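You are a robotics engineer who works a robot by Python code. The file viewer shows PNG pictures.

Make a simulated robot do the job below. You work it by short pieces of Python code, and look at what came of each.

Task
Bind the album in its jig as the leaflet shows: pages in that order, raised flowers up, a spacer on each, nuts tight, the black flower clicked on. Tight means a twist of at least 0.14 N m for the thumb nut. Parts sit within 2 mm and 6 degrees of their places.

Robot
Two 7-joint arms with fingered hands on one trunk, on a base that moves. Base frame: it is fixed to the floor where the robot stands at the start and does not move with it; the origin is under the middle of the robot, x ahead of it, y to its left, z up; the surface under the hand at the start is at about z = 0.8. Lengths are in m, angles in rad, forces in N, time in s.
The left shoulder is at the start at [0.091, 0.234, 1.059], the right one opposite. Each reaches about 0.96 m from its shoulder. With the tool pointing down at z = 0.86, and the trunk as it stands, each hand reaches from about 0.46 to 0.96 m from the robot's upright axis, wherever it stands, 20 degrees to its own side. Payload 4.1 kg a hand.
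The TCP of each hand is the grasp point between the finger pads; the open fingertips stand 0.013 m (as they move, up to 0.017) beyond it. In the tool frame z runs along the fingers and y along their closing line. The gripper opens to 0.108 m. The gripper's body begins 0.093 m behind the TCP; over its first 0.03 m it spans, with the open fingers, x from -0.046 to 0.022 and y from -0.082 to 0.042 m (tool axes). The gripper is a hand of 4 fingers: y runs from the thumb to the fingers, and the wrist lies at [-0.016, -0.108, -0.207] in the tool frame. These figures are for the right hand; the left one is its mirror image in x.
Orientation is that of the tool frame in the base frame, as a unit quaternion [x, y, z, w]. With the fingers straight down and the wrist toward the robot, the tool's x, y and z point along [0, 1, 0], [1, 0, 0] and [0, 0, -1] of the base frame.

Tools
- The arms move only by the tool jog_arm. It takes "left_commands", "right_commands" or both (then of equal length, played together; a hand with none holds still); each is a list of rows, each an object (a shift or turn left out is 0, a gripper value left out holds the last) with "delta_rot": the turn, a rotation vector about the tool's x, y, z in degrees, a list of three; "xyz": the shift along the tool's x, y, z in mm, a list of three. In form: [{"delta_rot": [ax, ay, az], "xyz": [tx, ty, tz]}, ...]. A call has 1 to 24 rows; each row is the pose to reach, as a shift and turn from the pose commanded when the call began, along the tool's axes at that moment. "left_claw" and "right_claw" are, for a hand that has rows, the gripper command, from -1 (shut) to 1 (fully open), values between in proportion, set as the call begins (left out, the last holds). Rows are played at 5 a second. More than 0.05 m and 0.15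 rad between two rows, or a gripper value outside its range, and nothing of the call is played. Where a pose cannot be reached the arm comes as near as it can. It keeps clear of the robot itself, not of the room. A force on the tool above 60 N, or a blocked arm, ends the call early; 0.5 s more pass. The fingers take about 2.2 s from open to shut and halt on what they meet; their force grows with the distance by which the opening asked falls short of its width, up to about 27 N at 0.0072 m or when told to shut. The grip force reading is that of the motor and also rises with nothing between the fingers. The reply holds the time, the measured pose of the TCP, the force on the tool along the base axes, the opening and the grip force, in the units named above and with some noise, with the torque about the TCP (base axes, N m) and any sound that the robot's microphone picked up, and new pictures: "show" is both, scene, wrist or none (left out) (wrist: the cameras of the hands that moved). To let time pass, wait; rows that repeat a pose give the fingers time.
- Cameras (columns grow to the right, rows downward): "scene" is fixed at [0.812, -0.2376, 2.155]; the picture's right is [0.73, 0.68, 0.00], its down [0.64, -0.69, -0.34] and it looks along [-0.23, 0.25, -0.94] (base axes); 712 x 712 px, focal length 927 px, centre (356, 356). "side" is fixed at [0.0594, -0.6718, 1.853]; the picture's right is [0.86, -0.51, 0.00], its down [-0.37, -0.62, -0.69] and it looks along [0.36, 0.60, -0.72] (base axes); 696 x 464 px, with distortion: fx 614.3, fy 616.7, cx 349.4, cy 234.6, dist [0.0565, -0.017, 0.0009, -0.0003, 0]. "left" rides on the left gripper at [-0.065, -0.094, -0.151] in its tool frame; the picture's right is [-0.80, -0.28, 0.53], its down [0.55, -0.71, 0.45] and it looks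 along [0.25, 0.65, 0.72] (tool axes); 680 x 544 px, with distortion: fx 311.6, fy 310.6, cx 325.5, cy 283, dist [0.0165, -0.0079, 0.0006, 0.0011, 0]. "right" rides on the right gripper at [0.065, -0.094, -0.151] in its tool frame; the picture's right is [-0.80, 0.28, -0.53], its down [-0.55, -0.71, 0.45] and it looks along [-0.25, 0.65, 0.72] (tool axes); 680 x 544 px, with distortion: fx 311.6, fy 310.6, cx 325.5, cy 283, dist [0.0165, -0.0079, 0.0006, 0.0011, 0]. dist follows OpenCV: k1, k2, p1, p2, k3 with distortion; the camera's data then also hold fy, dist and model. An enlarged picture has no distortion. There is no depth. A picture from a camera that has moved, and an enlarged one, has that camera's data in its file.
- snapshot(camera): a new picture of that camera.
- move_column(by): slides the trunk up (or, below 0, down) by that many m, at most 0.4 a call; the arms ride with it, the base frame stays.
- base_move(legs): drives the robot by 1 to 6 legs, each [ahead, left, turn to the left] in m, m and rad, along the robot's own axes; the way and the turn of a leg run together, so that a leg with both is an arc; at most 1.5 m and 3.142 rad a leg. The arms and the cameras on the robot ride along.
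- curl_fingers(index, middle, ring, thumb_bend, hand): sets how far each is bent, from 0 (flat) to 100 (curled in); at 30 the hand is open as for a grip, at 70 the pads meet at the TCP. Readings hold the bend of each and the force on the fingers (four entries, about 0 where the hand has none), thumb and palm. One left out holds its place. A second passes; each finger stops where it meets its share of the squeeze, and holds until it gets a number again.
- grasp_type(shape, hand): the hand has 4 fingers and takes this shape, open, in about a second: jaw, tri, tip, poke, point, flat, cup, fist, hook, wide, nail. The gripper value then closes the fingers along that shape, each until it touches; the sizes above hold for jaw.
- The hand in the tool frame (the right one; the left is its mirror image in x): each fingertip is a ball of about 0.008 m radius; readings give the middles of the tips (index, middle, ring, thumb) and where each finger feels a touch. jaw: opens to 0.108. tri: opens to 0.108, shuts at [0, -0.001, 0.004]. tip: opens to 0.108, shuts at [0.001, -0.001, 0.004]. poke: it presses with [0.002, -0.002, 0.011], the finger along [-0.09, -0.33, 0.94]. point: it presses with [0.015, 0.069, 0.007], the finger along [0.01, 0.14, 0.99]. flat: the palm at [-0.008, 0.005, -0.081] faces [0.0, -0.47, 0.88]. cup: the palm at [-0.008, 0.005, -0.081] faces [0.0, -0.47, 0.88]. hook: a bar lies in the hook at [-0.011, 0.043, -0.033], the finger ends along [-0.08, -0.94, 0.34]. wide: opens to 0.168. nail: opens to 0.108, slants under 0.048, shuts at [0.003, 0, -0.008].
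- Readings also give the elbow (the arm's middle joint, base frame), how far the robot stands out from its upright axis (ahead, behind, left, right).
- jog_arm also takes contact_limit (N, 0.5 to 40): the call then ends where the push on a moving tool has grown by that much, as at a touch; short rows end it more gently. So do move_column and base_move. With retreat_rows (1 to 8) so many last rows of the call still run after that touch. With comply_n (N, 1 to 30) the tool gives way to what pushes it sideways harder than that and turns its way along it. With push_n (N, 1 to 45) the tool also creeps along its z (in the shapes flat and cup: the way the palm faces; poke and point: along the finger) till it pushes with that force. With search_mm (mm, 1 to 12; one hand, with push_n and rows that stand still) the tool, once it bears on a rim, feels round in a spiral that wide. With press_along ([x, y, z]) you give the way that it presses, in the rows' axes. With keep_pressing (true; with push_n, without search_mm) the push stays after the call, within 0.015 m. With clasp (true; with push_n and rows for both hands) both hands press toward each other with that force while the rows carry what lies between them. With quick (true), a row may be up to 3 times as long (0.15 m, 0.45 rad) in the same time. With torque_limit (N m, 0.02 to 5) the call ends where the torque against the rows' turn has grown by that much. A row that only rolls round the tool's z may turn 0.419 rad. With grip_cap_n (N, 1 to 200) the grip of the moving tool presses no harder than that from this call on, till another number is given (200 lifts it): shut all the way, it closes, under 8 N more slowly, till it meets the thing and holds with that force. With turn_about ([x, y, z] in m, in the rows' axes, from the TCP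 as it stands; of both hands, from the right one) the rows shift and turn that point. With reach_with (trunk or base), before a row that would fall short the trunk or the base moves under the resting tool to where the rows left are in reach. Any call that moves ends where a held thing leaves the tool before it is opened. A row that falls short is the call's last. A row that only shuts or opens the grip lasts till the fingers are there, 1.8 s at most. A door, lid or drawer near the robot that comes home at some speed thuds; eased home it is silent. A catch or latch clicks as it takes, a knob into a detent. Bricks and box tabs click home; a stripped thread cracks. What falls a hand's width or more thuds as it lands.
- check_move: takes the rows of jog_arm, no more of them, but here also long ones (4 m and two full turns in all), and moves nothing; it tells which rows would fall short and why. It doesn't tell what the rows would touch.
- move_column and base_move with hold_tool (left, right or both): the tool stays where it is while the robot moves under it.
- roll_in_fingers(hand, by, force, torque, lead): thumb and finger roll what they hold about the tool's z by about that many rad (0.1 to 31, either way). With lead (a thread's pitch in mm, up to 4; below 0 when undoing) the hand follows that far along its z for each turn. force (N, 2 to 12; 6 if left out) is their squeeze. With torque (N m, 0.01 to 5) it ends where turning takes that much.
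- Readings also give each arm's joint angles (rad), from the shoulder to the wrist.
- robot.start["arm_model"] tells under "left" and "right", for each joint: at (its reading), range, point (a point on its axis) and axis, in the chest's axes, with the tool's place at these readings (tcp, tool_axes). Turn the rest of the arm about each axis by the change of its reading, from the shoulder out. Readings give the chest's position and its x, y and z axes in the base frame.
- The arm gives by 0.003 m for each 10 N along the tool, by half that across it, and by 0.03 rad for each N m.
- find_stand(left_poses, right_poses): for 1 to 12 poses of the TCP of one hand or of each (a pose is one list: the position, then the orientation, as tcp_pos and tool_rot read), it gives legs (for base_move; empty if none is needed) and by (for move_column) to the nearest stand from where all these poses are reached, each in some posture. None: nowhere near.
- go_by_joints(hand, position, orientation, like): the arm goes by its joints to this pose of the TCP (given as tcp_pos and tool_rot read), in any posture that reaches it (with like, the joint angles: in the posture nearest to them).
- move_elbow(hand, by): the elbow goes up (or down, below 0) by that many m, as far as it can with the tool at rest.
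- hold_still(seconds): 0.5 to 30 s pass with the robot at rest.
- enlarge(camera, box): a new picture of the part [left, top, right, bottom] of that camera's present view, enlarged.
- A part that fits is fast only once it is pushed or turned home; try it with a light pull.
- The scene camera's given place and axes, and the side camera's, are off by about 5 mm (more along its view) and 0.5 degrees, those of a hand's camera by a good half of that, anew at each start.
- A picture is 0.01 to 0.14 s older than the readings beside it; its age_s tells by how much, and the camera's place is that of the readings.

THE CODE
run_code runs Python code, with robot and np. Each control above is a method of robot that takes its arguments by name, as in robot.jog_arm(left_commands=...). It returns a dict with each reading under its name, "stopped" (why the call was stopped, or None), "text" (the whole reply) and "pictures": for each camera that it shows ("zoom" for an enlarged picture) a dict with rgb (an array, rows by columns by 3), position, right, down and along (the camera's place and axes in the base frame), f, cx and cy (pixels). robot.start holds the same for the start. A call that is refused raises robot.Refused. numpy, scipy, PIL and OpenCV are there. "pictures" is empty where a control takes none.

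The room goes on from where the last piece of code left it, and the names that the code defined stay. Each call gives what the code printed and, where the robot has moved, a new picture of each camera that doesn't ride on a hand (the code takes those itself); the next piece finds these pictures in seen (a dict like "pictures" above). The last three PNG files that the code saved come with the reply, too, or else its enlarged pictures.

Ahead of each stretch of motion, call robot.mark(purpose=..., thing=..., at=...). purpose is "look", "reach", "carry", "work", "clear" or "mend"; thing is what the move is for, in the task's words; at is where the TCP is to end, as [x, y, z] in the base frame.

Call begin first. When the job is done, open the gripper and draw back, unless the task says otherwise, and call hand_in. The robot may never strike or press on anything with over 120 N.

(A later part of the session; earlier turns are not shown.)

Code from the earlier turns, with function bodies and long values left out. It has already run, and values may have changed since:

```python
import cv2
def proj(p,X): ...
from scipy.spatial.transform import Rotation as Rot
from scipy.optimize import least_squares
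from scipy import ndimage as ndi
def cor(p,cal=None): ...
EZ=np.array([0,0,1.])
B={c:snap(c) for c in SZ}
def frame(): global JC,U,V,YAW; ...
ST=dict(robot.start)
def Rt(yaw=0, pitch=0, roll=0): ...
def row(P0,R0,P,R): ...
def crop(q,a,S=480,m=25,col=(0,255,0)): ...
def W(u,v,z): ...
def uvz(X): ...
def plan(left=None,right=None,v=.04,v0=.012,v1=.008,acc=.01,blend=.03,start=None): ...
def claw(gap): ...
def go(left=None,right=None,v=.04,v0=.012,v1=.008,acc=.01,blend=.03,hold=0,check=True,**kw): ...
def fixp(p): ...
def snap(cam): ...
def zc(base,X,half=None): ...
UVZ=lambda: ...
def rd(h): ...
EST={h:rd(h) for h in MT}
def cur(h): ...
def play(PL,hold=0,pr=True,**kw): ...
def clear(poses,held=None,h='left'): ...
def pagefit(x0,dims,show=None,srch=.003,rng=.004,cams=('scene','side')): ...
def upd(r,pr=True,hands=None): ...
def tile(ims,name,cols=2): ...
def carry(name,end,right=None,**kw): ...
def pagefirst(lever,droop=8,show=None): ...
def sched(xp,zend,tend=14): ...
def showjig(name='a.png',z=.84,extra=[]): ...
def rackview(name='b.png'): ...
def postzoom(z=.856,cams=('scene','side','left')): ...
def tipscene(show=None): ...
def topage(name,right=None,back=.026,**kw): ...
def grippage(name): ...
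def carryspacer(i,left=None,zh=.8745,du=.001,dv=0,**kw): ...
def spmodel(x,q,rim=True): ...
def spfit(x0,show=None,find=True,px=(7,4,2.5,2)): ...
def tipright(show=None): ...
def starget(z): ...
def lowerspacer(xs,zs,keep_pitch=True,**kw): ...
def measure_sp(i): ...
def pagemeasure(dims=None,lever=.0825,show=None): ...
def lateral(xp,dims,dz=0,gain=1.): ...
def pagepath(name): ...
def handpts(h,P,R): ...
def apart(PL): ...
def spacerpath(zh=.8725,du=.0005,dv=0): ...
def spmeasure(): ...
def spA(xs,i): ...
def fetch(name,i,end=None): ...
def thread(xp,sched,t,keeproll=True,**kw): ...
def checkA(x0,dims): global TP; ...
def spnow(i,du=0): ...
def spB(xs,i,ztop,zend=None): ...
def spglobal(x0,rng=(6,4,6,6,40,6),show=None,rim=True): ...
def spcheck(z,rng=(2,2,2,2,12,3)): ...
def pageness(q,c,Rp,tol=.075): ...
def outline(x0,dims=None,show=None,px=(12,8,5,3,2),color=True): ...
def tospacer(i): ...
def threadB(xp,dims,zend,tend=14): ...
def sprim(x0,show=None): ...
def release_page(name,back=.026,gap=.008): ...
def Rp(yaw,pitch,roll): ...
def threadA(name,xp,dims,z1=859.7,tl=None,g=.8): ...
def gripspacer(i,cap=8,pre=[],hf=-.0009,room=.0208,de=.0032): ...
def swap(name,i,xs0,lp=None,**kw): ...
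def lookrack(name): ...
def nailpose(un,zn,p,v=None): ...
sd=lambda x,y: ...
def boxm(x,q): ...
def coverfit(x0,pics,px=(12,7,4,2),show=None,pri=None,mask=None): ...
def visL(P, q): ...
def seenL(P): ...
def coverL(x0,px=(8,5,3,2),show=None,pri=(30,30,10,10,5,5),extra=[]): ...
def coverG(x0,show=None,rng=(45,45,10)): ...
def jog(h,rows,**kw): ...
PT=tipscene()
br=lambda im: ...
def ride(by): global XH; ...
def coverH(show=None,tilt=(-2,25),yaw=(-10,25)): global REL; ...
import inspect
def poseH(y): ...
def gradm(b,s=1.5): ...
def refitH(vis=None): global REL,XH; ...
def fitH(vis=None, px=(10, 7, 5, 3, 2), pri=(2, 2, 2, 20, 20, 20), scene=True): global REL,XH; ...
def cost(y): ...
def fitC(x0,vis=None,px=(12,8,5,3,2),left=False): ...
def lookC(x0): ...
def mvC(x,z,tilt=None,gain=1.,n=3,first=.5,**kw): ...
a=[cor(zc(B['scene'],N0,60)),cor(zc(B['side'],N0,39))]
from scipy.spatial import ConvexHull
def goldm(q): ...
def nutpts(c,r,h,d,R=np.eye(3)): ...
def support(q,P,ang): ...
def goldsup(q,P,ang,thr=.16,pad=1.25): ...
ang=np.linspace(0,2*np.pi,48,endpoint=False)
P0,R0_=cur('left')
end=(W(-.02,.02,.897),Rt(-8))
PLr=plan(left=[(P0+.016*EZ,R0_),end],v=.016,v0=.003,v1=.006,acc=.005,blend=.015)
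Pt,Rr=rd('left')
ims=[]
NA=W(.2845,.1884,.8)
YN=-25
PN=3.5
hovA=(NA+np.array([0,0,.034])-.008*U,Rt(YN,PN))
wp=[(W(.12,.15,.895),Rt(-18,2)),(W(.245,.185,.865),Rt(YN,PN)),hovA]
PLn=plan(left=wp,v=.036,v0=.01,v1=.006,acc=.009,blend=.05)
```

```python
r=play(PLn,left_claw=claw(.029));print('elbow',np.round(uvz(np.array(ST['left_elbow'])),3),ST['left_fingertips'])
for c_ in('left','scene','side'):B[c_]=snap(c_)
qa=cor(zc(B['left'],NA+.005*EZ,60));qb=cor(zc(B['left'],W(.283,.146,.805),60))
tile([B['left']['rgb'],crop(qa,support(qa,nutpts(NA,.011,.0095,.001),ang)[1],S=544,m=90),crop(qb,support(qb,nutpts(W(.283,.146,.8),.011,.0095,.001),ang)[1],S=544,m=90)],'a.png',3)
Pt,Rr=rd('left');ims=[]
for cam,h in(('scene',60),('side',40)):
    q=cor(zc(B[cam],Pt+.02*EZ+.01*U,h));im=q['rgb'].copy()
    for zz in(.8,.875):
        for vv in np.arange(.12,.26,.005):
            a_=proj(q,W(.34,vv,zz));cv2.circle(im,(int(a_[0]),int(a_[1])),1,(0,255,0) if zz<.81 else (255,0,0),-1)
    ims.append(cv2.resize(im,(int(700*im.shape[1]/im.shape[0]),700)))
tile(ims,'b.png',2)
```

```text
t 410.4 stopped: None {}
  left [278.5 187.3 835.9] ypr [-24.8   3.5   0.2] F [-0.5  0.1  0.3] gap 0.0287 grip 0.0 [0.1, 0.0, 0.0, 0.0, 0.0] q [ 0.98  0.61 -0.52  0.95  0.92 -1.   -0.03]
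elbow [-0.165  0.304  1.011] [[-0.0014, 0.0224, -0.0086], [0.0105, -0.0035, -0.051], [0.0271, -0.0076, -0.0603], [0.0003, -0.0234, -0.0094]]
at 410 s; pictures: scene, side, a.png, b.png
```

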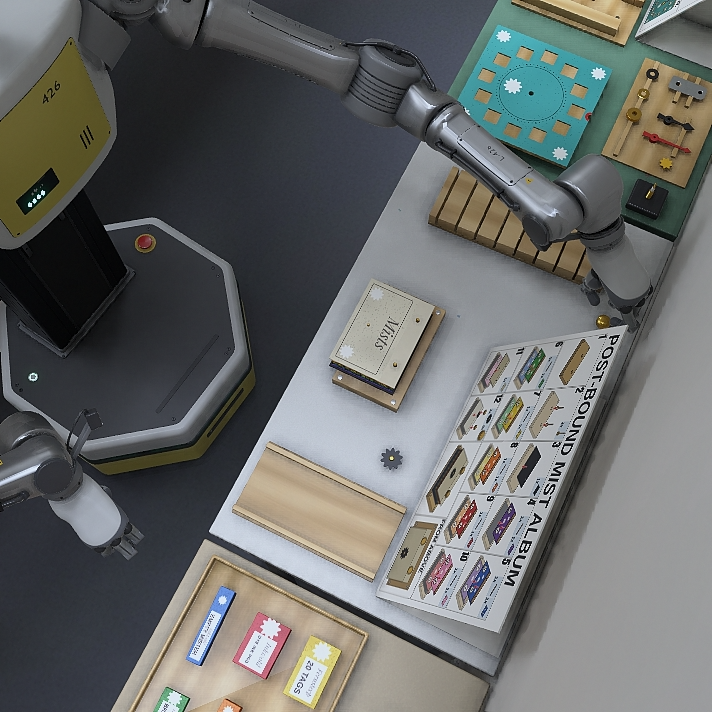

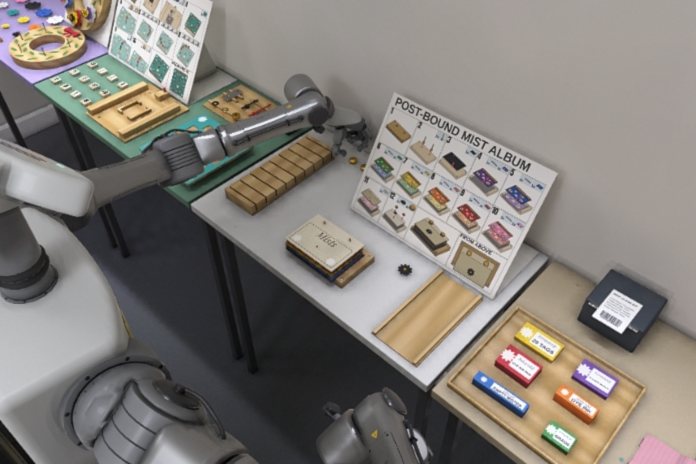

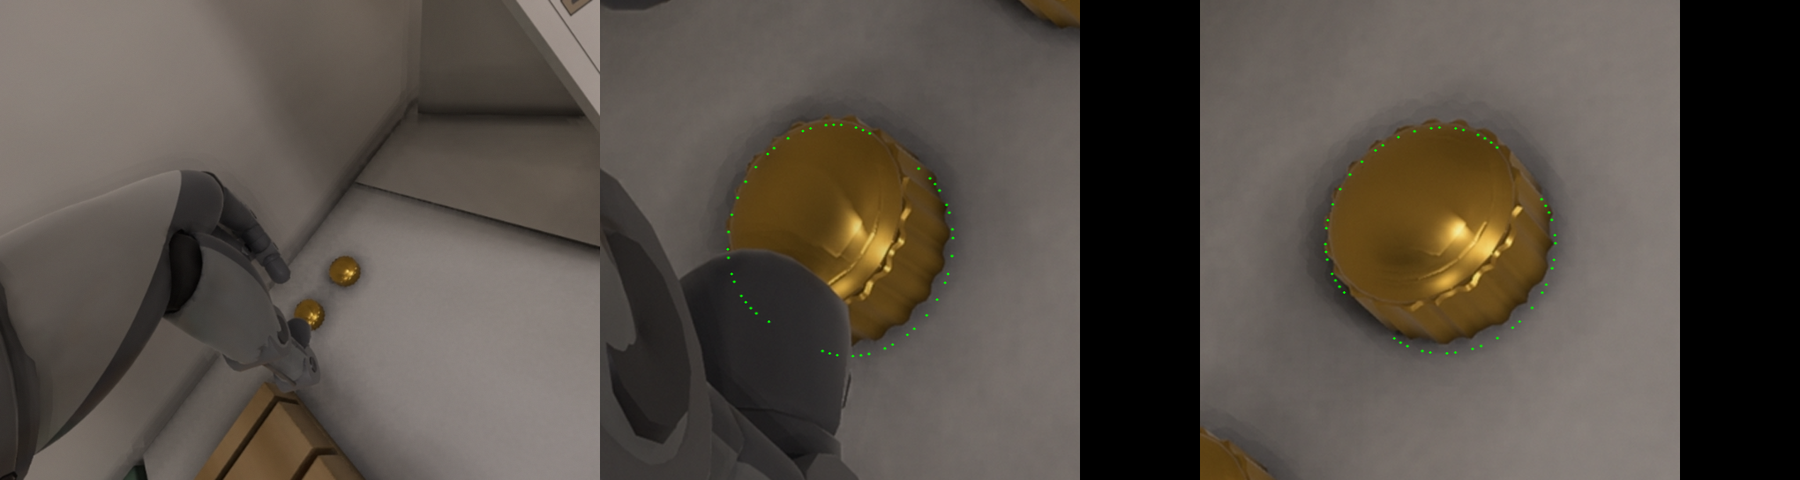

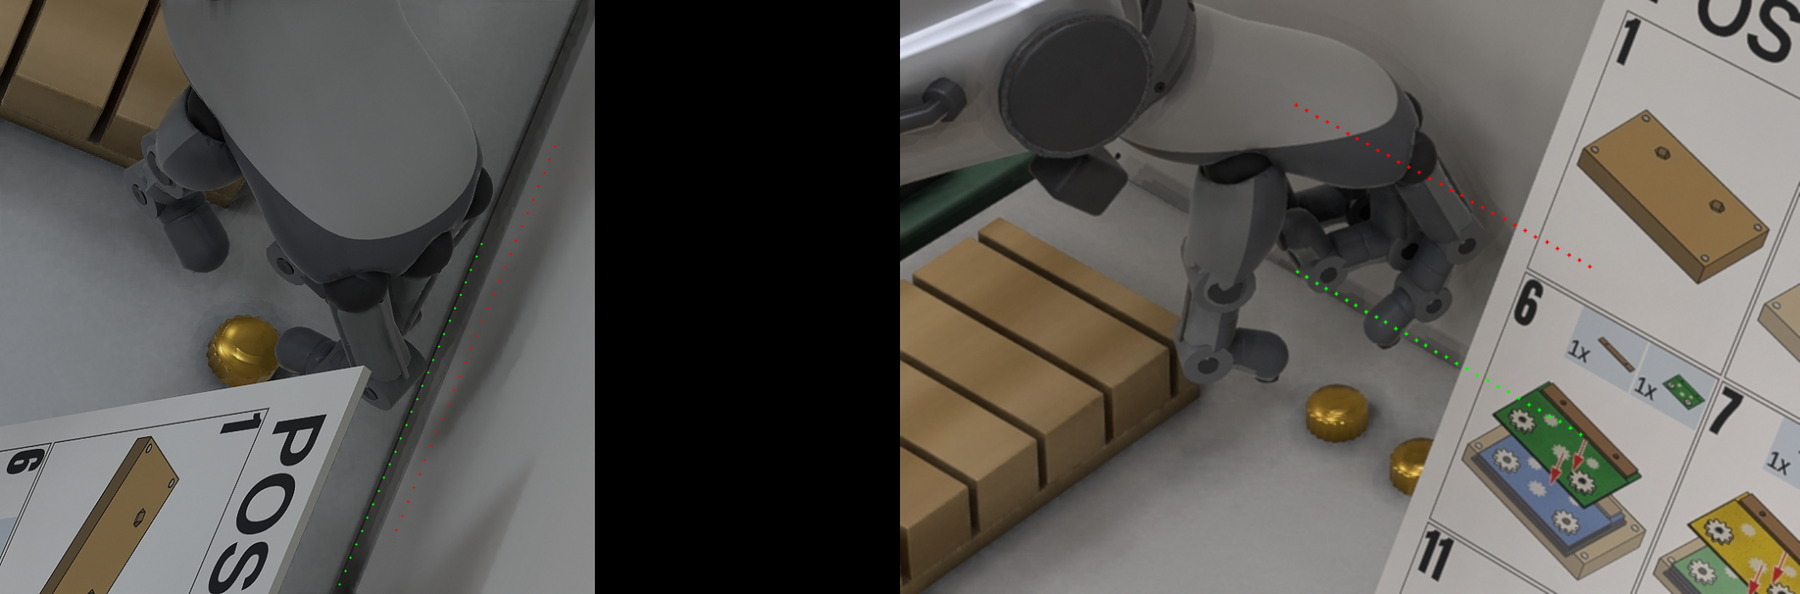

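```python
def goldsup(q,P,ang,thr=.13,pad=1.25):
    r=q['rgb'].astype('f');g=ndi.gaussian_filter((r[...,0]-r[...,2])/(r.sum(2)+20),.7);a=proj(q,P);c=a.mean(0);hull=c+(a[ConvexHull(a).vertices]-c)*pad
    mk=np.zeros(g.shape,'uint8');cv2.fillPoly(mk,[hull.astype('int32')],1);m=ndi.binary_opening((g>thr)&(mk>0),iterations=2);ys,xs=np.nonzero(m)
    return (np.stack([xs,ys],1)@np.stack([np.cos(ang),np.sin(ang)])).max(0)+.5,m
y=np.array([284.5,188.4,283,146,800,11,9.5,.5])
Sa=goldsup(qa,nutpts(NA,.011,.0095,.001),ang)[0];Sb=goldsup(qb,nutpts(W(.283,.146,.8),.011,.0095,.001),ang)[0]
ka=~((ang>np.radians(80))&(ang<np.radians(185)))
def f(y):
    d=y[5:]*1e-3
    return np.r_[(support(qa,nutpts(W(y[0]*1e-3,y[1]*1e-3,y[4]*1e-3),*d),ang)[0]-Sa)[ka],support(qb,nutpts(W(y[2]*1e-3,y[3]*1e-3,y[4]*1e-3),*d),ang)[0]-Sb,(y[4]-800)/.3,(y[7]-.5)*2]
s=least_squares(f,y,loss='cauchy',f_scale=1.,diff_step=1e-4);print(np.round(s.x,2),np.median(abs(s.fun)));NL=s.x
print('reading',np.round(uvz(rd('left')[0])*1e3,2),'est',np.round(uvz(EST['left'][0])*1e3,2))
tile([crop(q,support(q,nutpts(W(s.x[2*k]*1e-3,s.x[2*k+1]*1e-3,s.x[4]*1e-3),*(s.x[5:]*1e-3)),ang)[1],S=600,m=40) for q,k in((qa,0),(qb,1))],'a.png',2)
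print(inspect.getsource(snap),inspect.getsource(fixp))
```

```text
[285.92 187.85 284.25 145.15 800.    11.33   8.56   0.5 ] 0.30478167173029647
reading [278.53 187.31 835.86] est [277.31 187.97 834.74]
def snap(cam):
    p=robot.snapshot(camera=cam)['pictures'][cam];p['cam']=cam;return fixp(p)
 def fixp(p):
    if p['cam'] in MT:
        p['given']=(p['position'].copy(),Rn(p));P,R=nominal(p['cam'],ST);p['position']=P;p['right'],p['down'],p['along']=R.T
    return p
at 410 s; pictures: a.png
```

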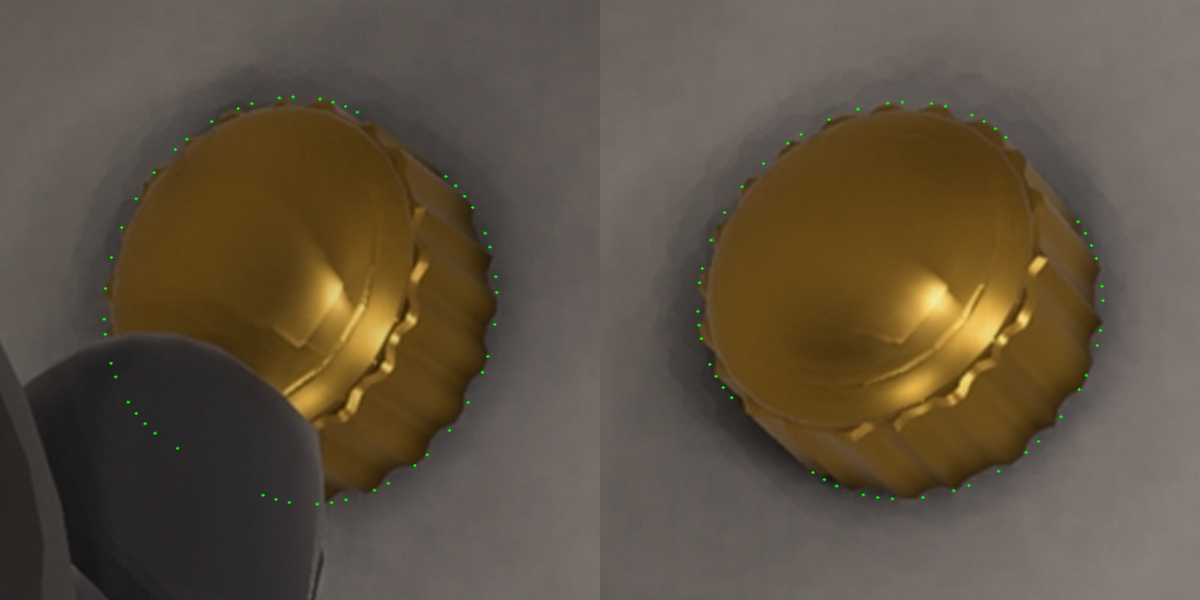

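```python
off=EST['left'][0]-rd('left')[0];off-=EZ*(off@EZ)
Rn_=Rt(YN,PN);tA=W(NL[0]*1e-3,NL[1]*1e-3,.8)+off-Rn_@np.array([-.0012,-.0004,0]);NBest=W(NL[2]*1e-3,NL[3]*1e-3,.8)+off
print(np.round(uvz(tA)*1e3,1))
r=go(left=[(tA+.018*EZ,Rn_),(tA+.0035*EZ,Rn_)],v=.008,v0=.005,v1=.003,acc=.003,blend=.008)
print(ST.get('left_touch'))
B['left']=snap('left');B['side']=snap('side');B['scene']=snap('scene')
tile([cv2.resize(zc(B['left'],NA+.005*EZ,60)['rgb'],(625,500)),cv2.resize(zc(B['side'],NA+.01*EZ,20)['rgb'],(750,500)),cv2.resize(zc(B['scene'],NA+.01*EZ+.015*U,36)['rgb'],(500,500))],'a.png',3)
```

```text
[285.6 189.4 800. ]
t 412.5 stopped: None {}
  left [285.2 189.  804.1] ypr [-25.4   3.6   0.3] F [0.2 0.1 0. ] gap 0.0287 grip 0.0 [0.0, 0.1, 0.0, 0.0, 0.1] q [ 1.01  0.56 -0.53  0.81  0.96 -0.93 -0.13]
None
at 413 s; pictures: scene, side, a.png
```

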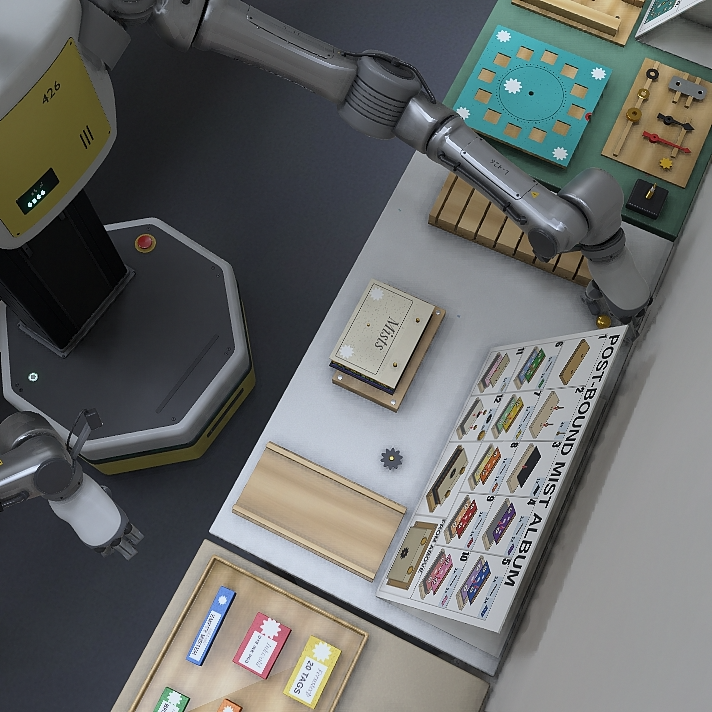

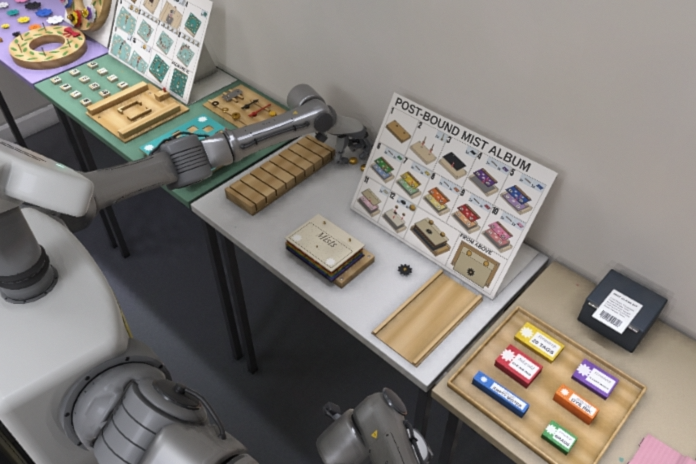

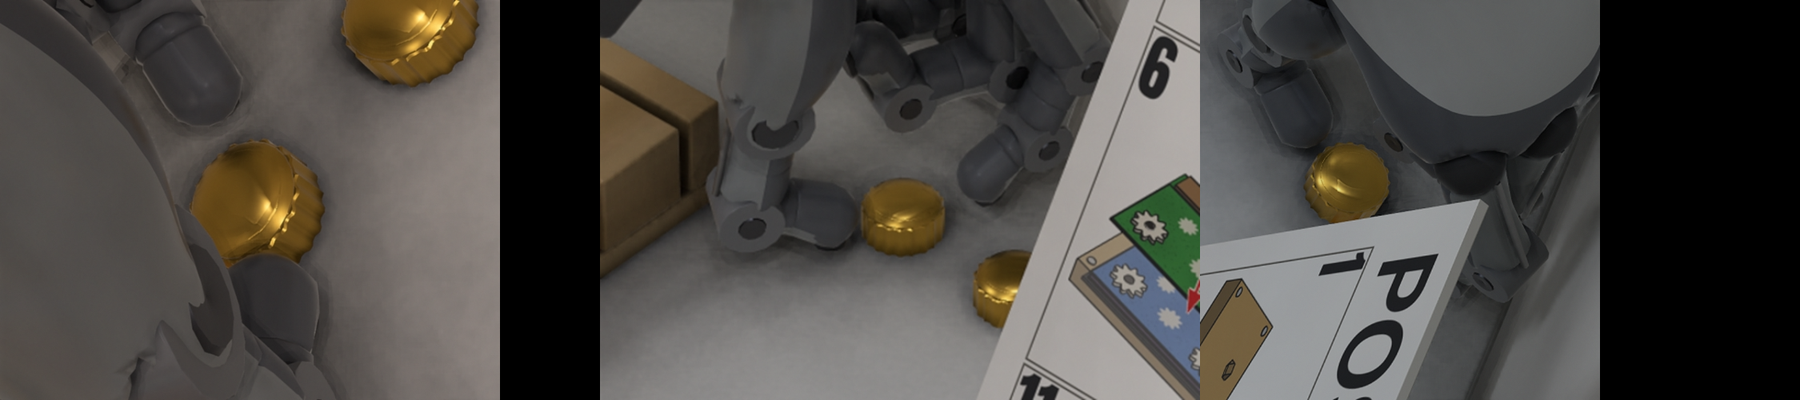

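```python
Z=dict(xyz=[0,0,0])
r=jog('left',[Z]*3,push_n=3)
r=jog('left',[Z]*4,push_n=3,left_claw=-1,grip_cap_n=6)
B['left']=snap('left');B['side']=snap('side');B['scene']=snap('scene')
tile([cv2.resize(zc(B['left'],NA+.005*EZ,50)['rgb'],(750,600)),cv2.resize(zc(B['side'],NA+.01*EZ,16)['rgb'],(900,600))],'a.png',2)
```

```text
t 413.4 stopped: None {'left_mean force': [-0.13, -0.15, 0.36]}
  left [285.7 189.2 801.1] ypr [-25.4   3.5   0.2] F [-0.8  0.9  1.8] gap 0.0288 grip 0.1 [0.0, 0.1, 0.0, 0.1, 2.1] q [ 1.01  0.56 -0.53  0.8   0.96 -0.92 -0.13]
  tips [-0.0014, 0.0224, -0.0086] [0.0003, -0.0234, -0.0094] [None, None, None, [-0.0056, -0.0198, -0.0002]]
t 416.0 stopped: None {'left_mean force': [-0.84, 0.3, 2.68]}
  left [285.4 188.8 799.6] ypr [-25.4   3.5   0.2] F [-0.9 -0.3  2.2] gap 0.0195 grip 6.1 [5.0, 0.0, 0.0, 0.0, 7.5] q [ 1.01  0.56 -0.53  0.79  0.96 -0.92 -0.14]
  tips [-0.002, 0.0159, -0.0078] [-0.0012, -0.016, -0.0094] [[-0.0022, 0.0103, -0.0083], None, None, [-0.0024, -0.0117, -0.0056]]
at 416 s; pictures: scene, side, a.png
```

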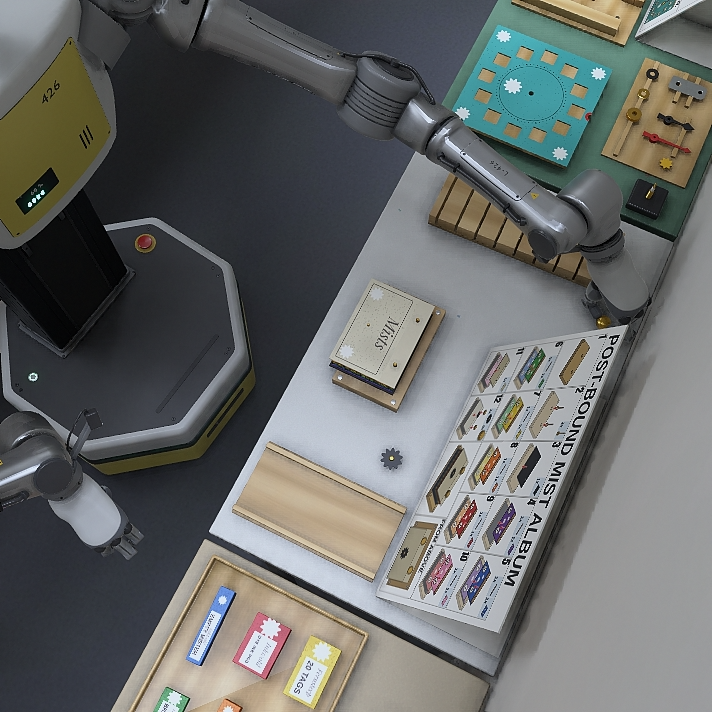

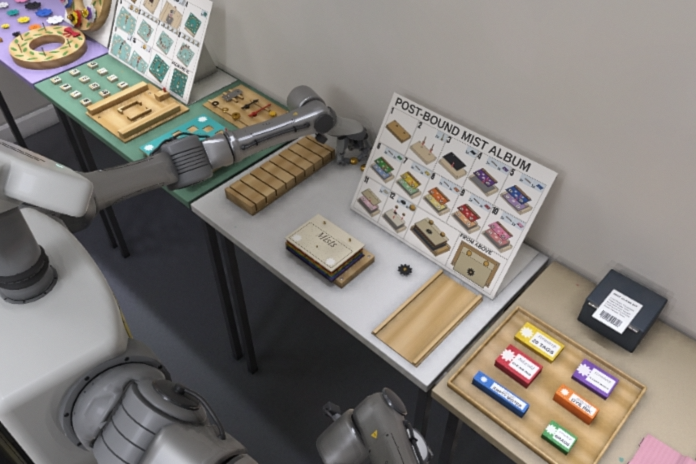

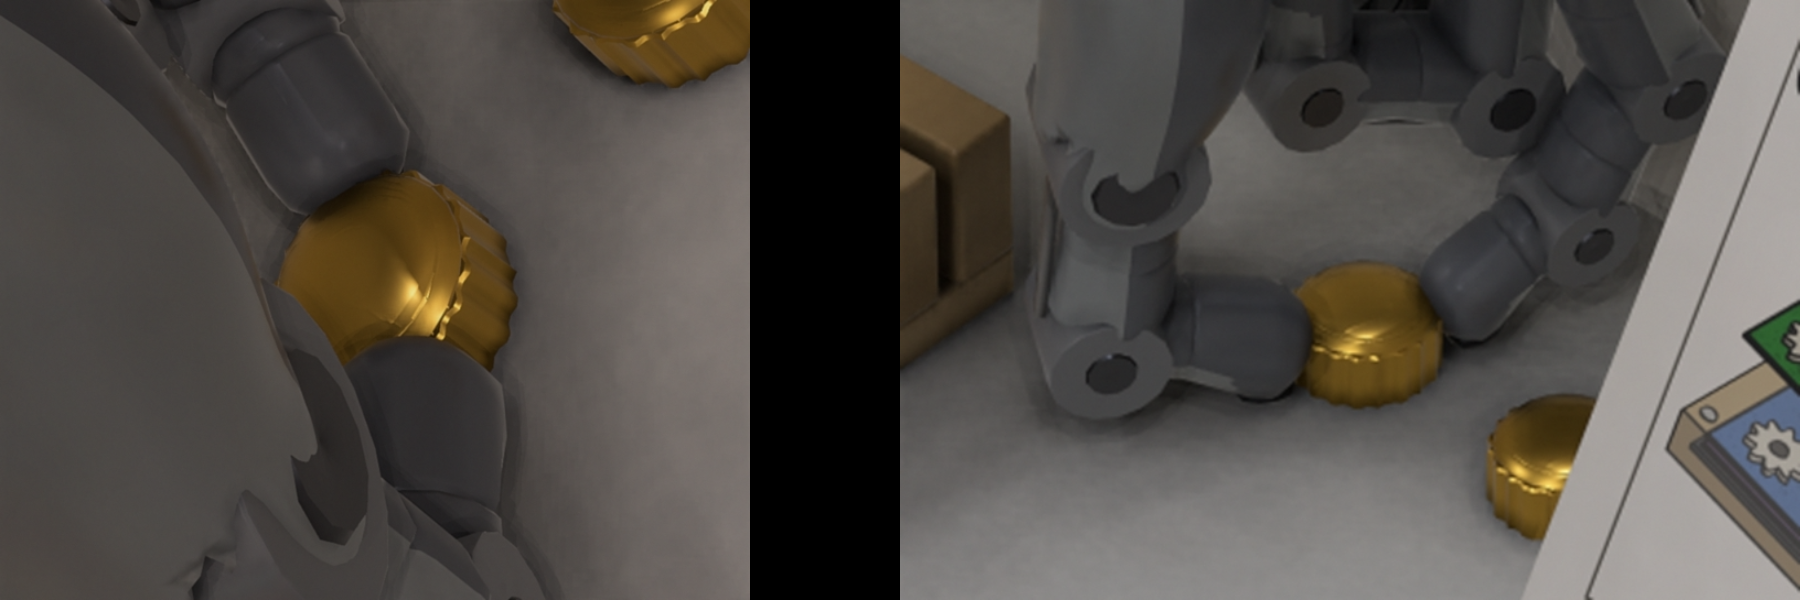

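```python
robot.mark(purpose='carry',thing='thumb nut',at=[float(x) for x in W(.026,-.0396,.8625)])
P0,R0_=cur('left');P0=P0+.0005*EZ
r=go(left=[(P0+.014*EZ-.001*U,R0_),(P0+.030*EZ-.012*U-.006*V,R0_)],v=.008,v0=.002,v1=.006,acc=.002,blend=.01);print(ST.get('left_touch'),ST['left_fingertips'])
B['left']=snap('left');B['side']=snap('side');B['scene']=snap('scene');Pt=rd('left')[0]
tile([cv2.resize(zc(B['left'],Pt+.005*EZ,50)['rgb'],(625,500)),cv2.resize(zc(B['side'],Pt+.01*EZ,16)['rgb'],(750,500)),cv2.resize(zc(B['scene'],Pt+.01*EZ,22)['rgb'],(500,500))],'a.png',3)
```

```text
t 417.9 stopped: None {}
  left [274.1 183.5 828.5] ypr [-25.4   3.6   0.3] F [-0.6 -0.1  0.2] gap 0.0186 grip 6.0 [4.5, 0.0, 0.1, 0.0, 4.5] q [ 0.97  0.6  -0.52  0.97  0.91 -1.   -0.03]
[[-0.0022, 0.0111, -0.0076], None, None, [-0.0008, -0.0108, -0.0085]] [[-0.002, 0.0159, -0.0078], [0.0088, -0.0018, -0.064], [0.0267, -0.0049, -0.0709], [-0.0007, -0.0169, -0.0088]]
at 418 s; pictures: scene, side, a.png
```

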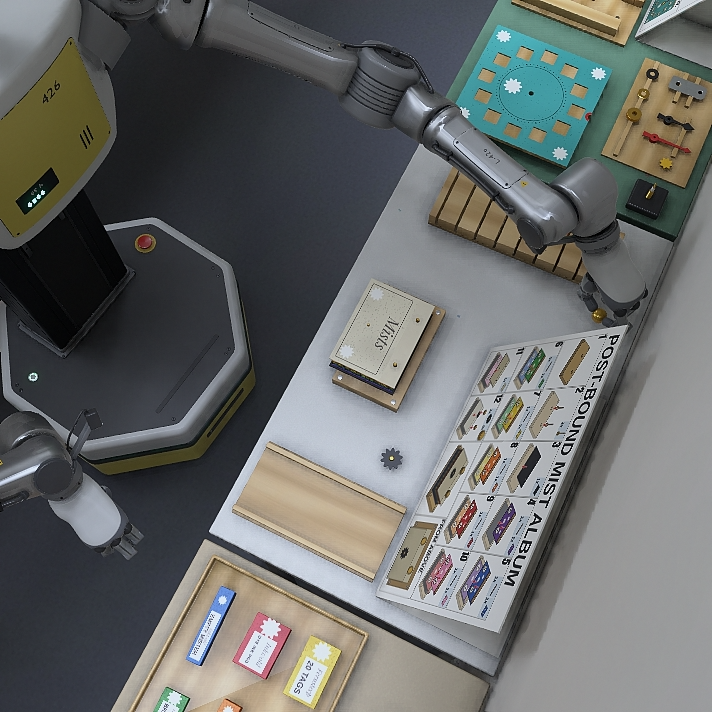

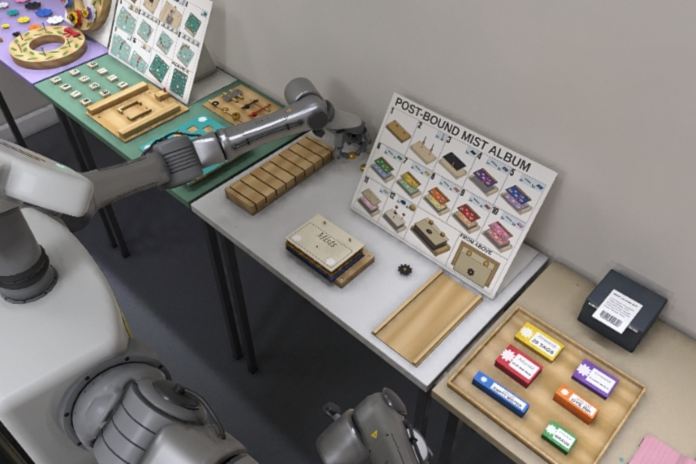

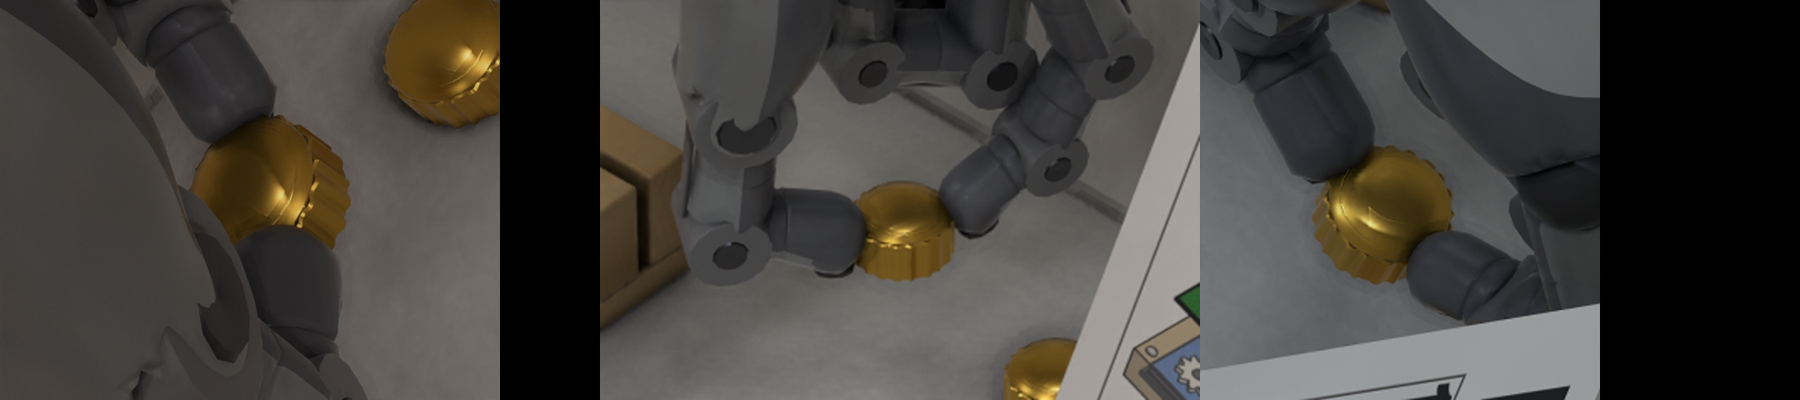

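```python
B['scene']=snap('scene');PT2=tipscene();print(PT)
PR=W(*PT['R']);PLf=W(*PT['L'])
Rq=Rt(-10,PN);hv=(PR+.008*EZ-Rq@np.array([-.0015,0,0]),Rq)
PLn=plan(left=[(W(.18,.15,.875),Rt(-20,PN)),(W(.075,.03,.892),Rt(-12,PN)),(hv[0]+.012*EZ,Rq),hv],v=.02,v0=.006,v1=.003,acc=.004,blend=.04);print(len(PLn['left']),clear(PLn['left']))
print(robot.check_move(left_commands=[row(*cur('left'),*p) for p in PLn['left'][-24:]])['text'][:100])
r=play(PLn);print(ST.get('left_touch'),ST['left_fingertips'],'elbow',np.round(uvz(np.array(ST['left_elbow'])),3))
def nutpics():
    for c_ in('left','scene','side'):B[c_]=snap(c_)
    Pt=rd('left')[0];return [cor(zc(B['left'],Pt+.002*EZ,45)),cor(zc(B['side'],Pt+.002*EZ,14)),cor(zc(B['scene'],Pt+.002*EZ,20))]
QN=nutpics();tile([cv2.resize(q['rgb'],(int(500*q['rgb'].shape[1]/q['rgb'].shape[0]),500)) for q in QN],'a.png',3)
```

```text
tip L [ 25.79  40.29 862.5 ] 2.99 0.02  tip R [ 25.78 -39.75 862.5 ] 3.0 0.02
{'L': array([0.026 , 0.0405, 0.8625]), 'R': array([ 0.026 , -0.0396,  0.8625])}
22 {'table': (0.012, 0)}
every row is in reach
left fingertips at the last pose, as now bent (base frame): [[0.563, 0.145, 0.
t 423.2 stopped: None {}
  left [ 27.2 -38.2 870. ] ypr [-9.7  3.6 -0.1] F [ 0.5 -0.3  0.1] gap 0.0183 grip 5.5 [3.9, 0.1, 0.2, 0.1, 3.9] q [ 0.72  0.39 -0.71  1.96  0.25 -1.72  0.96]
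[[-0.0029, 0.011, -0.0073], None, None, [-0.0007, -0.0102, -0.0079]] [[-0.0036, 0.0183, -0.0081], [0.0088, -0.0018, -0.064], [0.0267, -0.0049, -0.0709], [-0.0011, -0.0157, -0.0087]] elbow [-0.229  0.255  0.895]
at 423 s; pictures: scene, side, a.png
```

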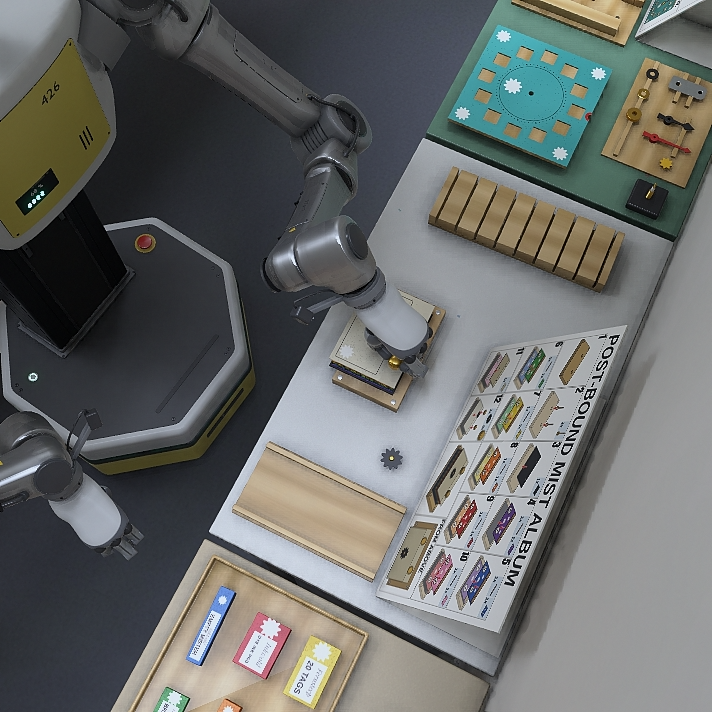

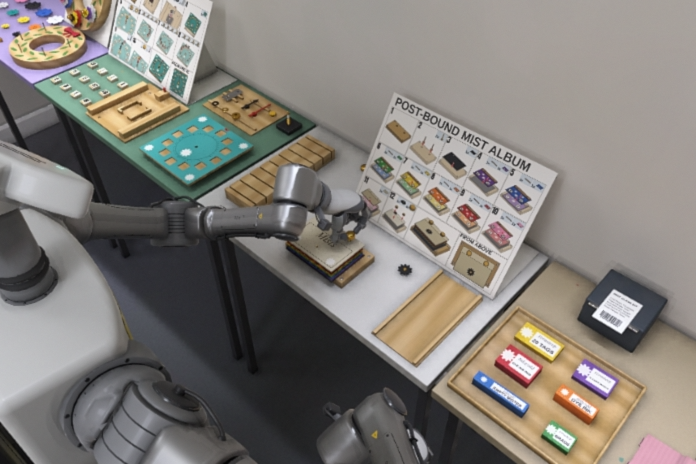

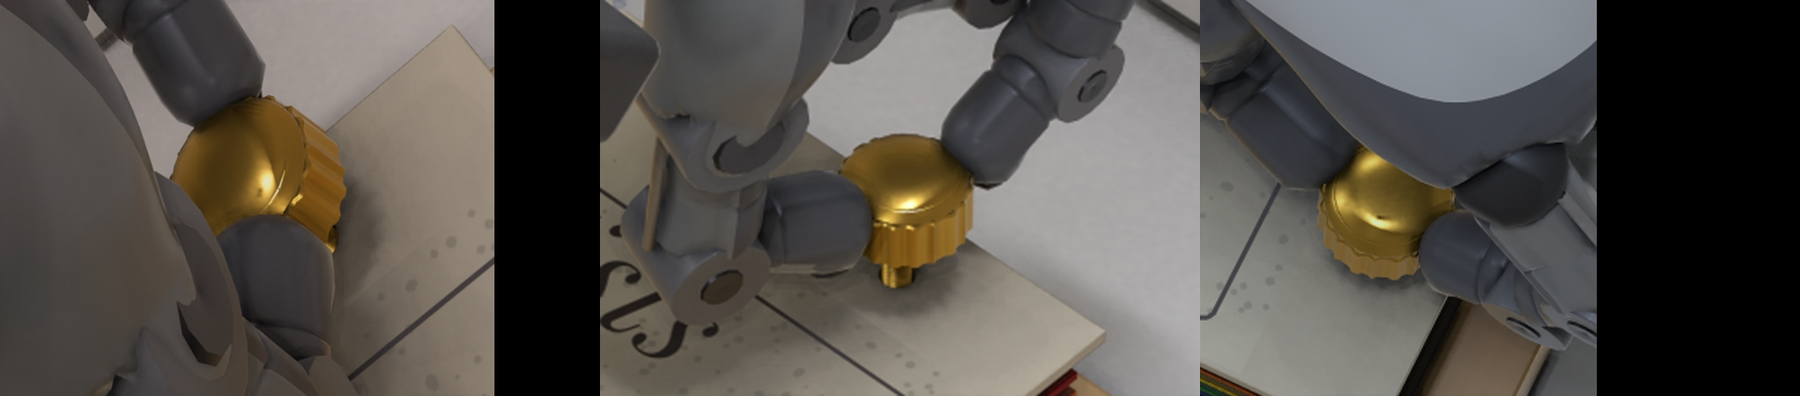

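```python
def goldg(q):
    r=q['rgb'].astype('f');return ndi.gaussian_filter((r[...,0]-r[...,2])/(r.sum(2)+20),.8),ndi.gaussian_filter(r.mean(2),1.)
def nutR(x):return W(*(np.array(x[:3])*1e-3)),UVZ().T@Rot.from_euler('YX',x[3:5],degrees=True).as_matrix()
ND=[11.3,8.8,1.5]
def nutP(x,d=None):
    c,R=nutR(x);d=ND if d is None else d;a=np.linspace(0,2*np.pi,72,endpoint=False);r,h,dd=np.array(d)*1e-3
    P=[np.stack([r*np.cos(a),r*np.sin(a),0*a+z],1) for z in(0,h)]+[np.stack([(r-.0008)*np.cos(t)*np.cos(a),(r-.0008)*np.cos(t)*np.sin(a),0*a+h+dd*np.sin(t)],1) for t in np.linspace(.2,1.5,6)]
    return c+np.concatenate(P)@R.T
ang2=np.linspace(0,2*np.pi,90,endpoint=False);N2=np.stack([np.cos(ang2),np.sin(ang2)],1)
def nutedge(q,x,thr=.17,bright=None):
    g,l=goldg(q);a=proj(q,nutP(x));c=a.mean(0);hull=c+(a[ConvexHull(a).vertices]-c)*1.35
    mk=np.zeros(g.shape,'uint8');cv2.fillPoly(mk,[hull.astype('int32')],1);m=ndi.binary_fill_holes(ndi.binary_closing((g>thr)&(mk>0),iterations=2))
    cs=max(cv2.findContours(m.astype('uint8'),cv2.RETR_EXTERNAL,cv2.CHAIN_APPROX_NONE)[0],key=len)[:,0].astype(float)
    n=cs-c;n/=np.linalg.norm(n,axis=1)[:,None];S=np.ptp(a,axis=0).max();o=cs+n*S*.05
    lo=ndi.map_coordinates(l,[o[:,1],o[:,0]],order=1);go_=ndi.map_coordinates(g,[o[:,1],o[:,0]],order=1)
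    e=cs+n*.5;rr=((e@N2.T)-(a@N2.T).max(0)).max(1)
    # keep the outermost points only (not the bites taken by the fingers)
    hh=cs[ConvexHull(cs).vertices];dh=((cs@N2.T)-(hh@N2.T).max(0)).max(1)
    return e[(dh>-S*.012)&(go_<thr)],S
def nutfit(qs,x0,vis=None,wts=None,free=False,pri=(5,5,5,15,15)):
    x=np.array(x0,float);wts=wts or [1]*len(qs);d=np.array(ND)
    for it,fs in enumerate((.8,.4,.2)):
        E=[nutedge(q,x) for q in qs]
        def f(y):
            P=nutP(y[:5],y[5:]);r=[]
            for q,(e,S),w in zip(qs,E,wts):r.append(w*((e@N2.T)-(proj(q,P)@N2.T).max(0)).max(1)*24/S*np.sqrt(100/len(e)))
            return np.concatenate(r+[(y[:5]-x0)/np.array(pri)*.2,(y[5:]-ND)*(.2 if free else 20)])
        s=least_squares(f,np.r_[x,d],loss='cauchy',f_scale=fs*.5,diff_step=None,x_scale='jac');x=s.x[:5];d=s.x[5:]
    if vis is not None:
        for q,(e,S) in zip(qs,E):
            q2=dict(q);im=q['rgb'].copy()
            for p in e:cv2.circle(im,(int(p[0]),int(p[1])),1,(255,0,255),-1)
            q2['rgb']=im;vis.append(crop(q2,support(q,nutP(x,d),ang2)[1],S=560,m=50))
    print('  nut',np.round(x,2),np.round(d,2),round(np.median(abs(s.fun)),3));return x
x0=np.r_[uvz(rd('left')[0]+rd('left')[1]@np.array([-.002,.0005,0]))*1e3,0,0]
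vis=[];XN=nutfit(QN,x0,vis,free=True);nutfit(QN[1:],x0);nutfit(QN[:1],x0);tile(vis,'a.png',3)
```

```text
nut [ 26.96 -40.51 868.56  -1.92   0.63] [11.03  8.47  1.5 ] 0.092
  nut [ 26.57 -39.75 867.72   2.18   9.03] [11.12  8.8   1.5 ] 0.108
  nut [ 29.2  -39.28 865.66  -8.42   5.13] [11.3  8.8  1.5] 0.068
at 423 s; pictures: a.png
```

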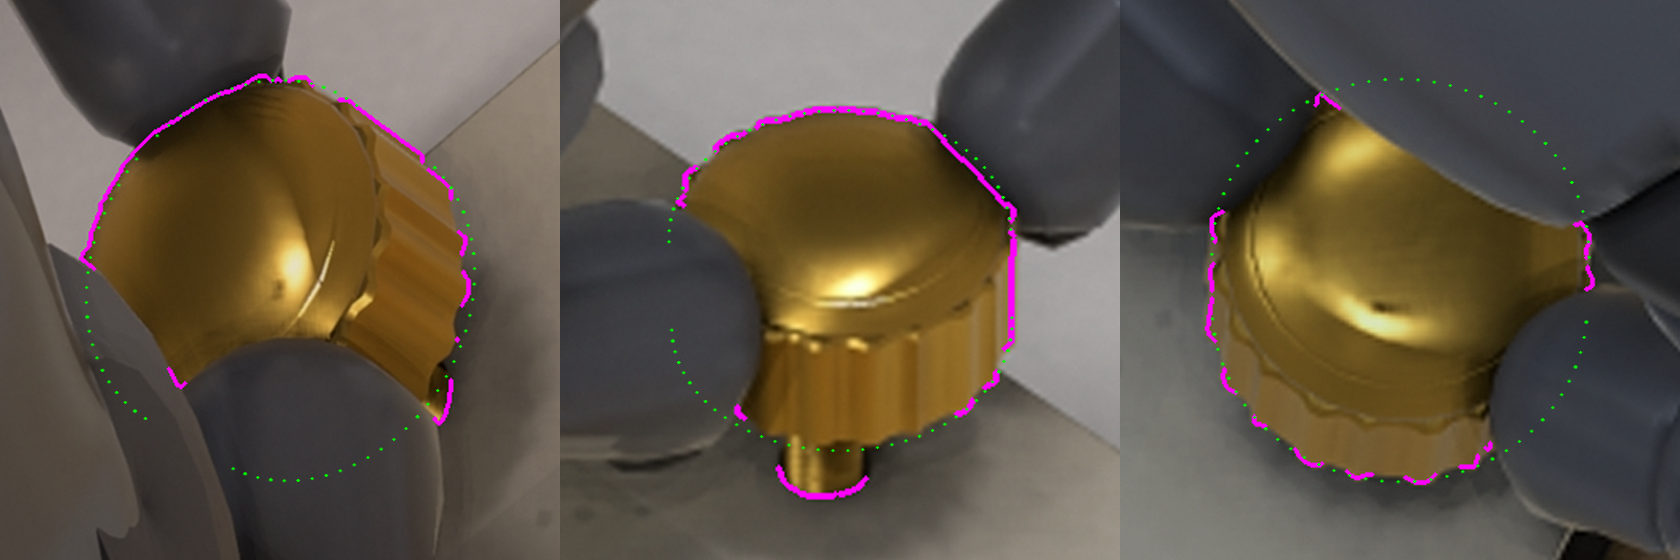

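```python
def unwrap(q,x,a0=-70,a1=70,z0=-1.5,z1=10.5,r=.011):
    c,R=nutR(x);e=R.T@(q['position']-c);az=np.arctan2(e[1],e[0]);a=az+np.radians(np.linspace(a0,a1,int((a1-a0)*3)));z=np.arange(z1,z0,-.06)*1e-3
    P=c+np.stack([r*np.cos(a)[None]+0*z[:,None],r*np.sin(a)[None]+0*z[:,None],z[:,None]+0*a[None]],-1)@R.T
    uv=proj(q,P).astype('f');return cv2.remap(q['rgb'],uv[...,0],uv[...,1],cv2.INTER_CUBIC)
def ridgetilt(qs,x,vis=None):
    c,R=nutR(x);mid=c+R[:,2]*.0044
    def xs(t):
        y=np.r_[0,0,0,t];R=nutR(y)[1];return np.r_[uvz(mid-R[:,2]*.0044)*1e3,t]
    def cost(t):
        s=0
        for q in qs:
            im=unwrap(q,xs(t),-60,60,1.5,7.2).astype('f');g=(im[...,0]-im[...,2])/(im.sum(2)+20);k=ndi.binary_erosion(g>.15,iterations=7,border_value=1)
            l=ndi.gaussian_filter(np.sqrt(im.mean(2)),1.5);gy,gx=np.gradient(l);w=k/(np.hypot(gx,gy)+.01)
            s+=(w*gy**2).sum()/(w*(gx**2+gy**2)).sum()
        return s
    from scipy.optimize import minimize
    s=minimize(cost,x[3:5],method='Nelder-Mead',options=dict(xatol=.1,fatol=1e-5,initial_simplex=x[3:5]+np.array([[0,0],[3,0],[0,3]])))
    y=xs(s.x);print('  ridge tilt',np.round(y,2))
    if vis is not None:
        for q in qs:
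            im=unwrap(q,y)
            for zz in(0,8.8):cv2.line(im,(0,int((10.5-zz)/.06)),(im.shape[1],int((10.5-zz)/.06)),(0,255,0),1)
            vis.append(im)
    return y
vis=[];XN2=ridgetilt(QN,XN,vis)
for k in((0,1),(0,2),(1,2)):ridgetilt([QN[i] for i in k],XN)
tile(vis,'a.png',3)
```

```text
ridge tilt [ 26.7  -40.27 868.57   1.38   3.73]
  ridge tilt [ 26.5  -40.59 868.57   3.98  -0.42]
  ridge tilt [ 26.7  -40.25 868.57   1.43   3.97]
  ridge tilt [ 26.4  -39.91 868.63   5.36   8.5 ]
at 423 s; pictures: a.png
```

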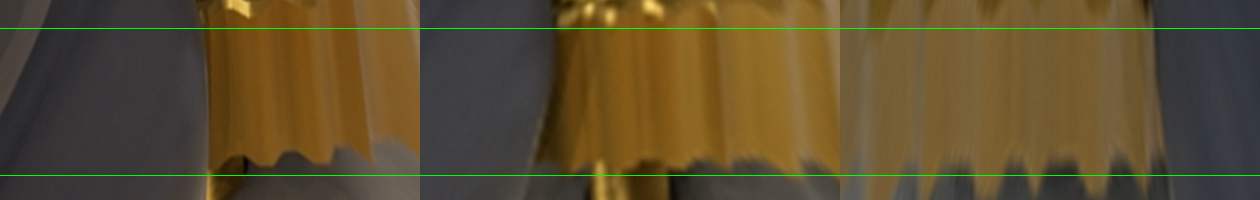

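```python
def showun(q,x):
    im=unwrap(q,x,-90,90,-3,13,r=.0112).astype('f');im=np.clip((im-20)*1.6,0,255).astype('uint8')
    for zz in range(-2,13,2):
        yy=int((13-zz)/.06)
        for xx in range(0,540,30):cv2.line(im,(xx,yy),(xx+3,yy),(0,255,0) if zz%10 else (255,255,255),1)
    return im
xa=np.array([284.5,188.4,800,0,0.]);xh=np.array([26.8,-40.3,869,0,0.])
tile([showun(qb,np.r_[NL[2:5],0,0]),showun(a[1],xa),showun(a[0],xa)]+[showun(q,xh) for q in QN]+[showun(q,np.r_[26.6,-40.1,869,2.5,3.]) for q in QN],'a.png',3)
for q in QN+[qb,a[1],a[0]]:
    e=uvz(q['position'])-(np.array([.027,-.04,.87]) if any(q is k for k in QN) else np.array([.284,.17,.8]));print(q['cam'],'az',round(np.degrees(np.arctan2(e[1],e[0]))),'off vertical',round(np.degrees(np.arctan2(np.hypot(*e[:2]),e[2])),1))
```

```text
left az -159 off vertical 39.5
side az -137 off vertical 44.1
scene az -71 off vertical 19.8
left az 179 off vertical 34.6
side az -138 off vertical 50.6
scene az -99 off vertical 25.9
at 423 s; pictures: a.png
```

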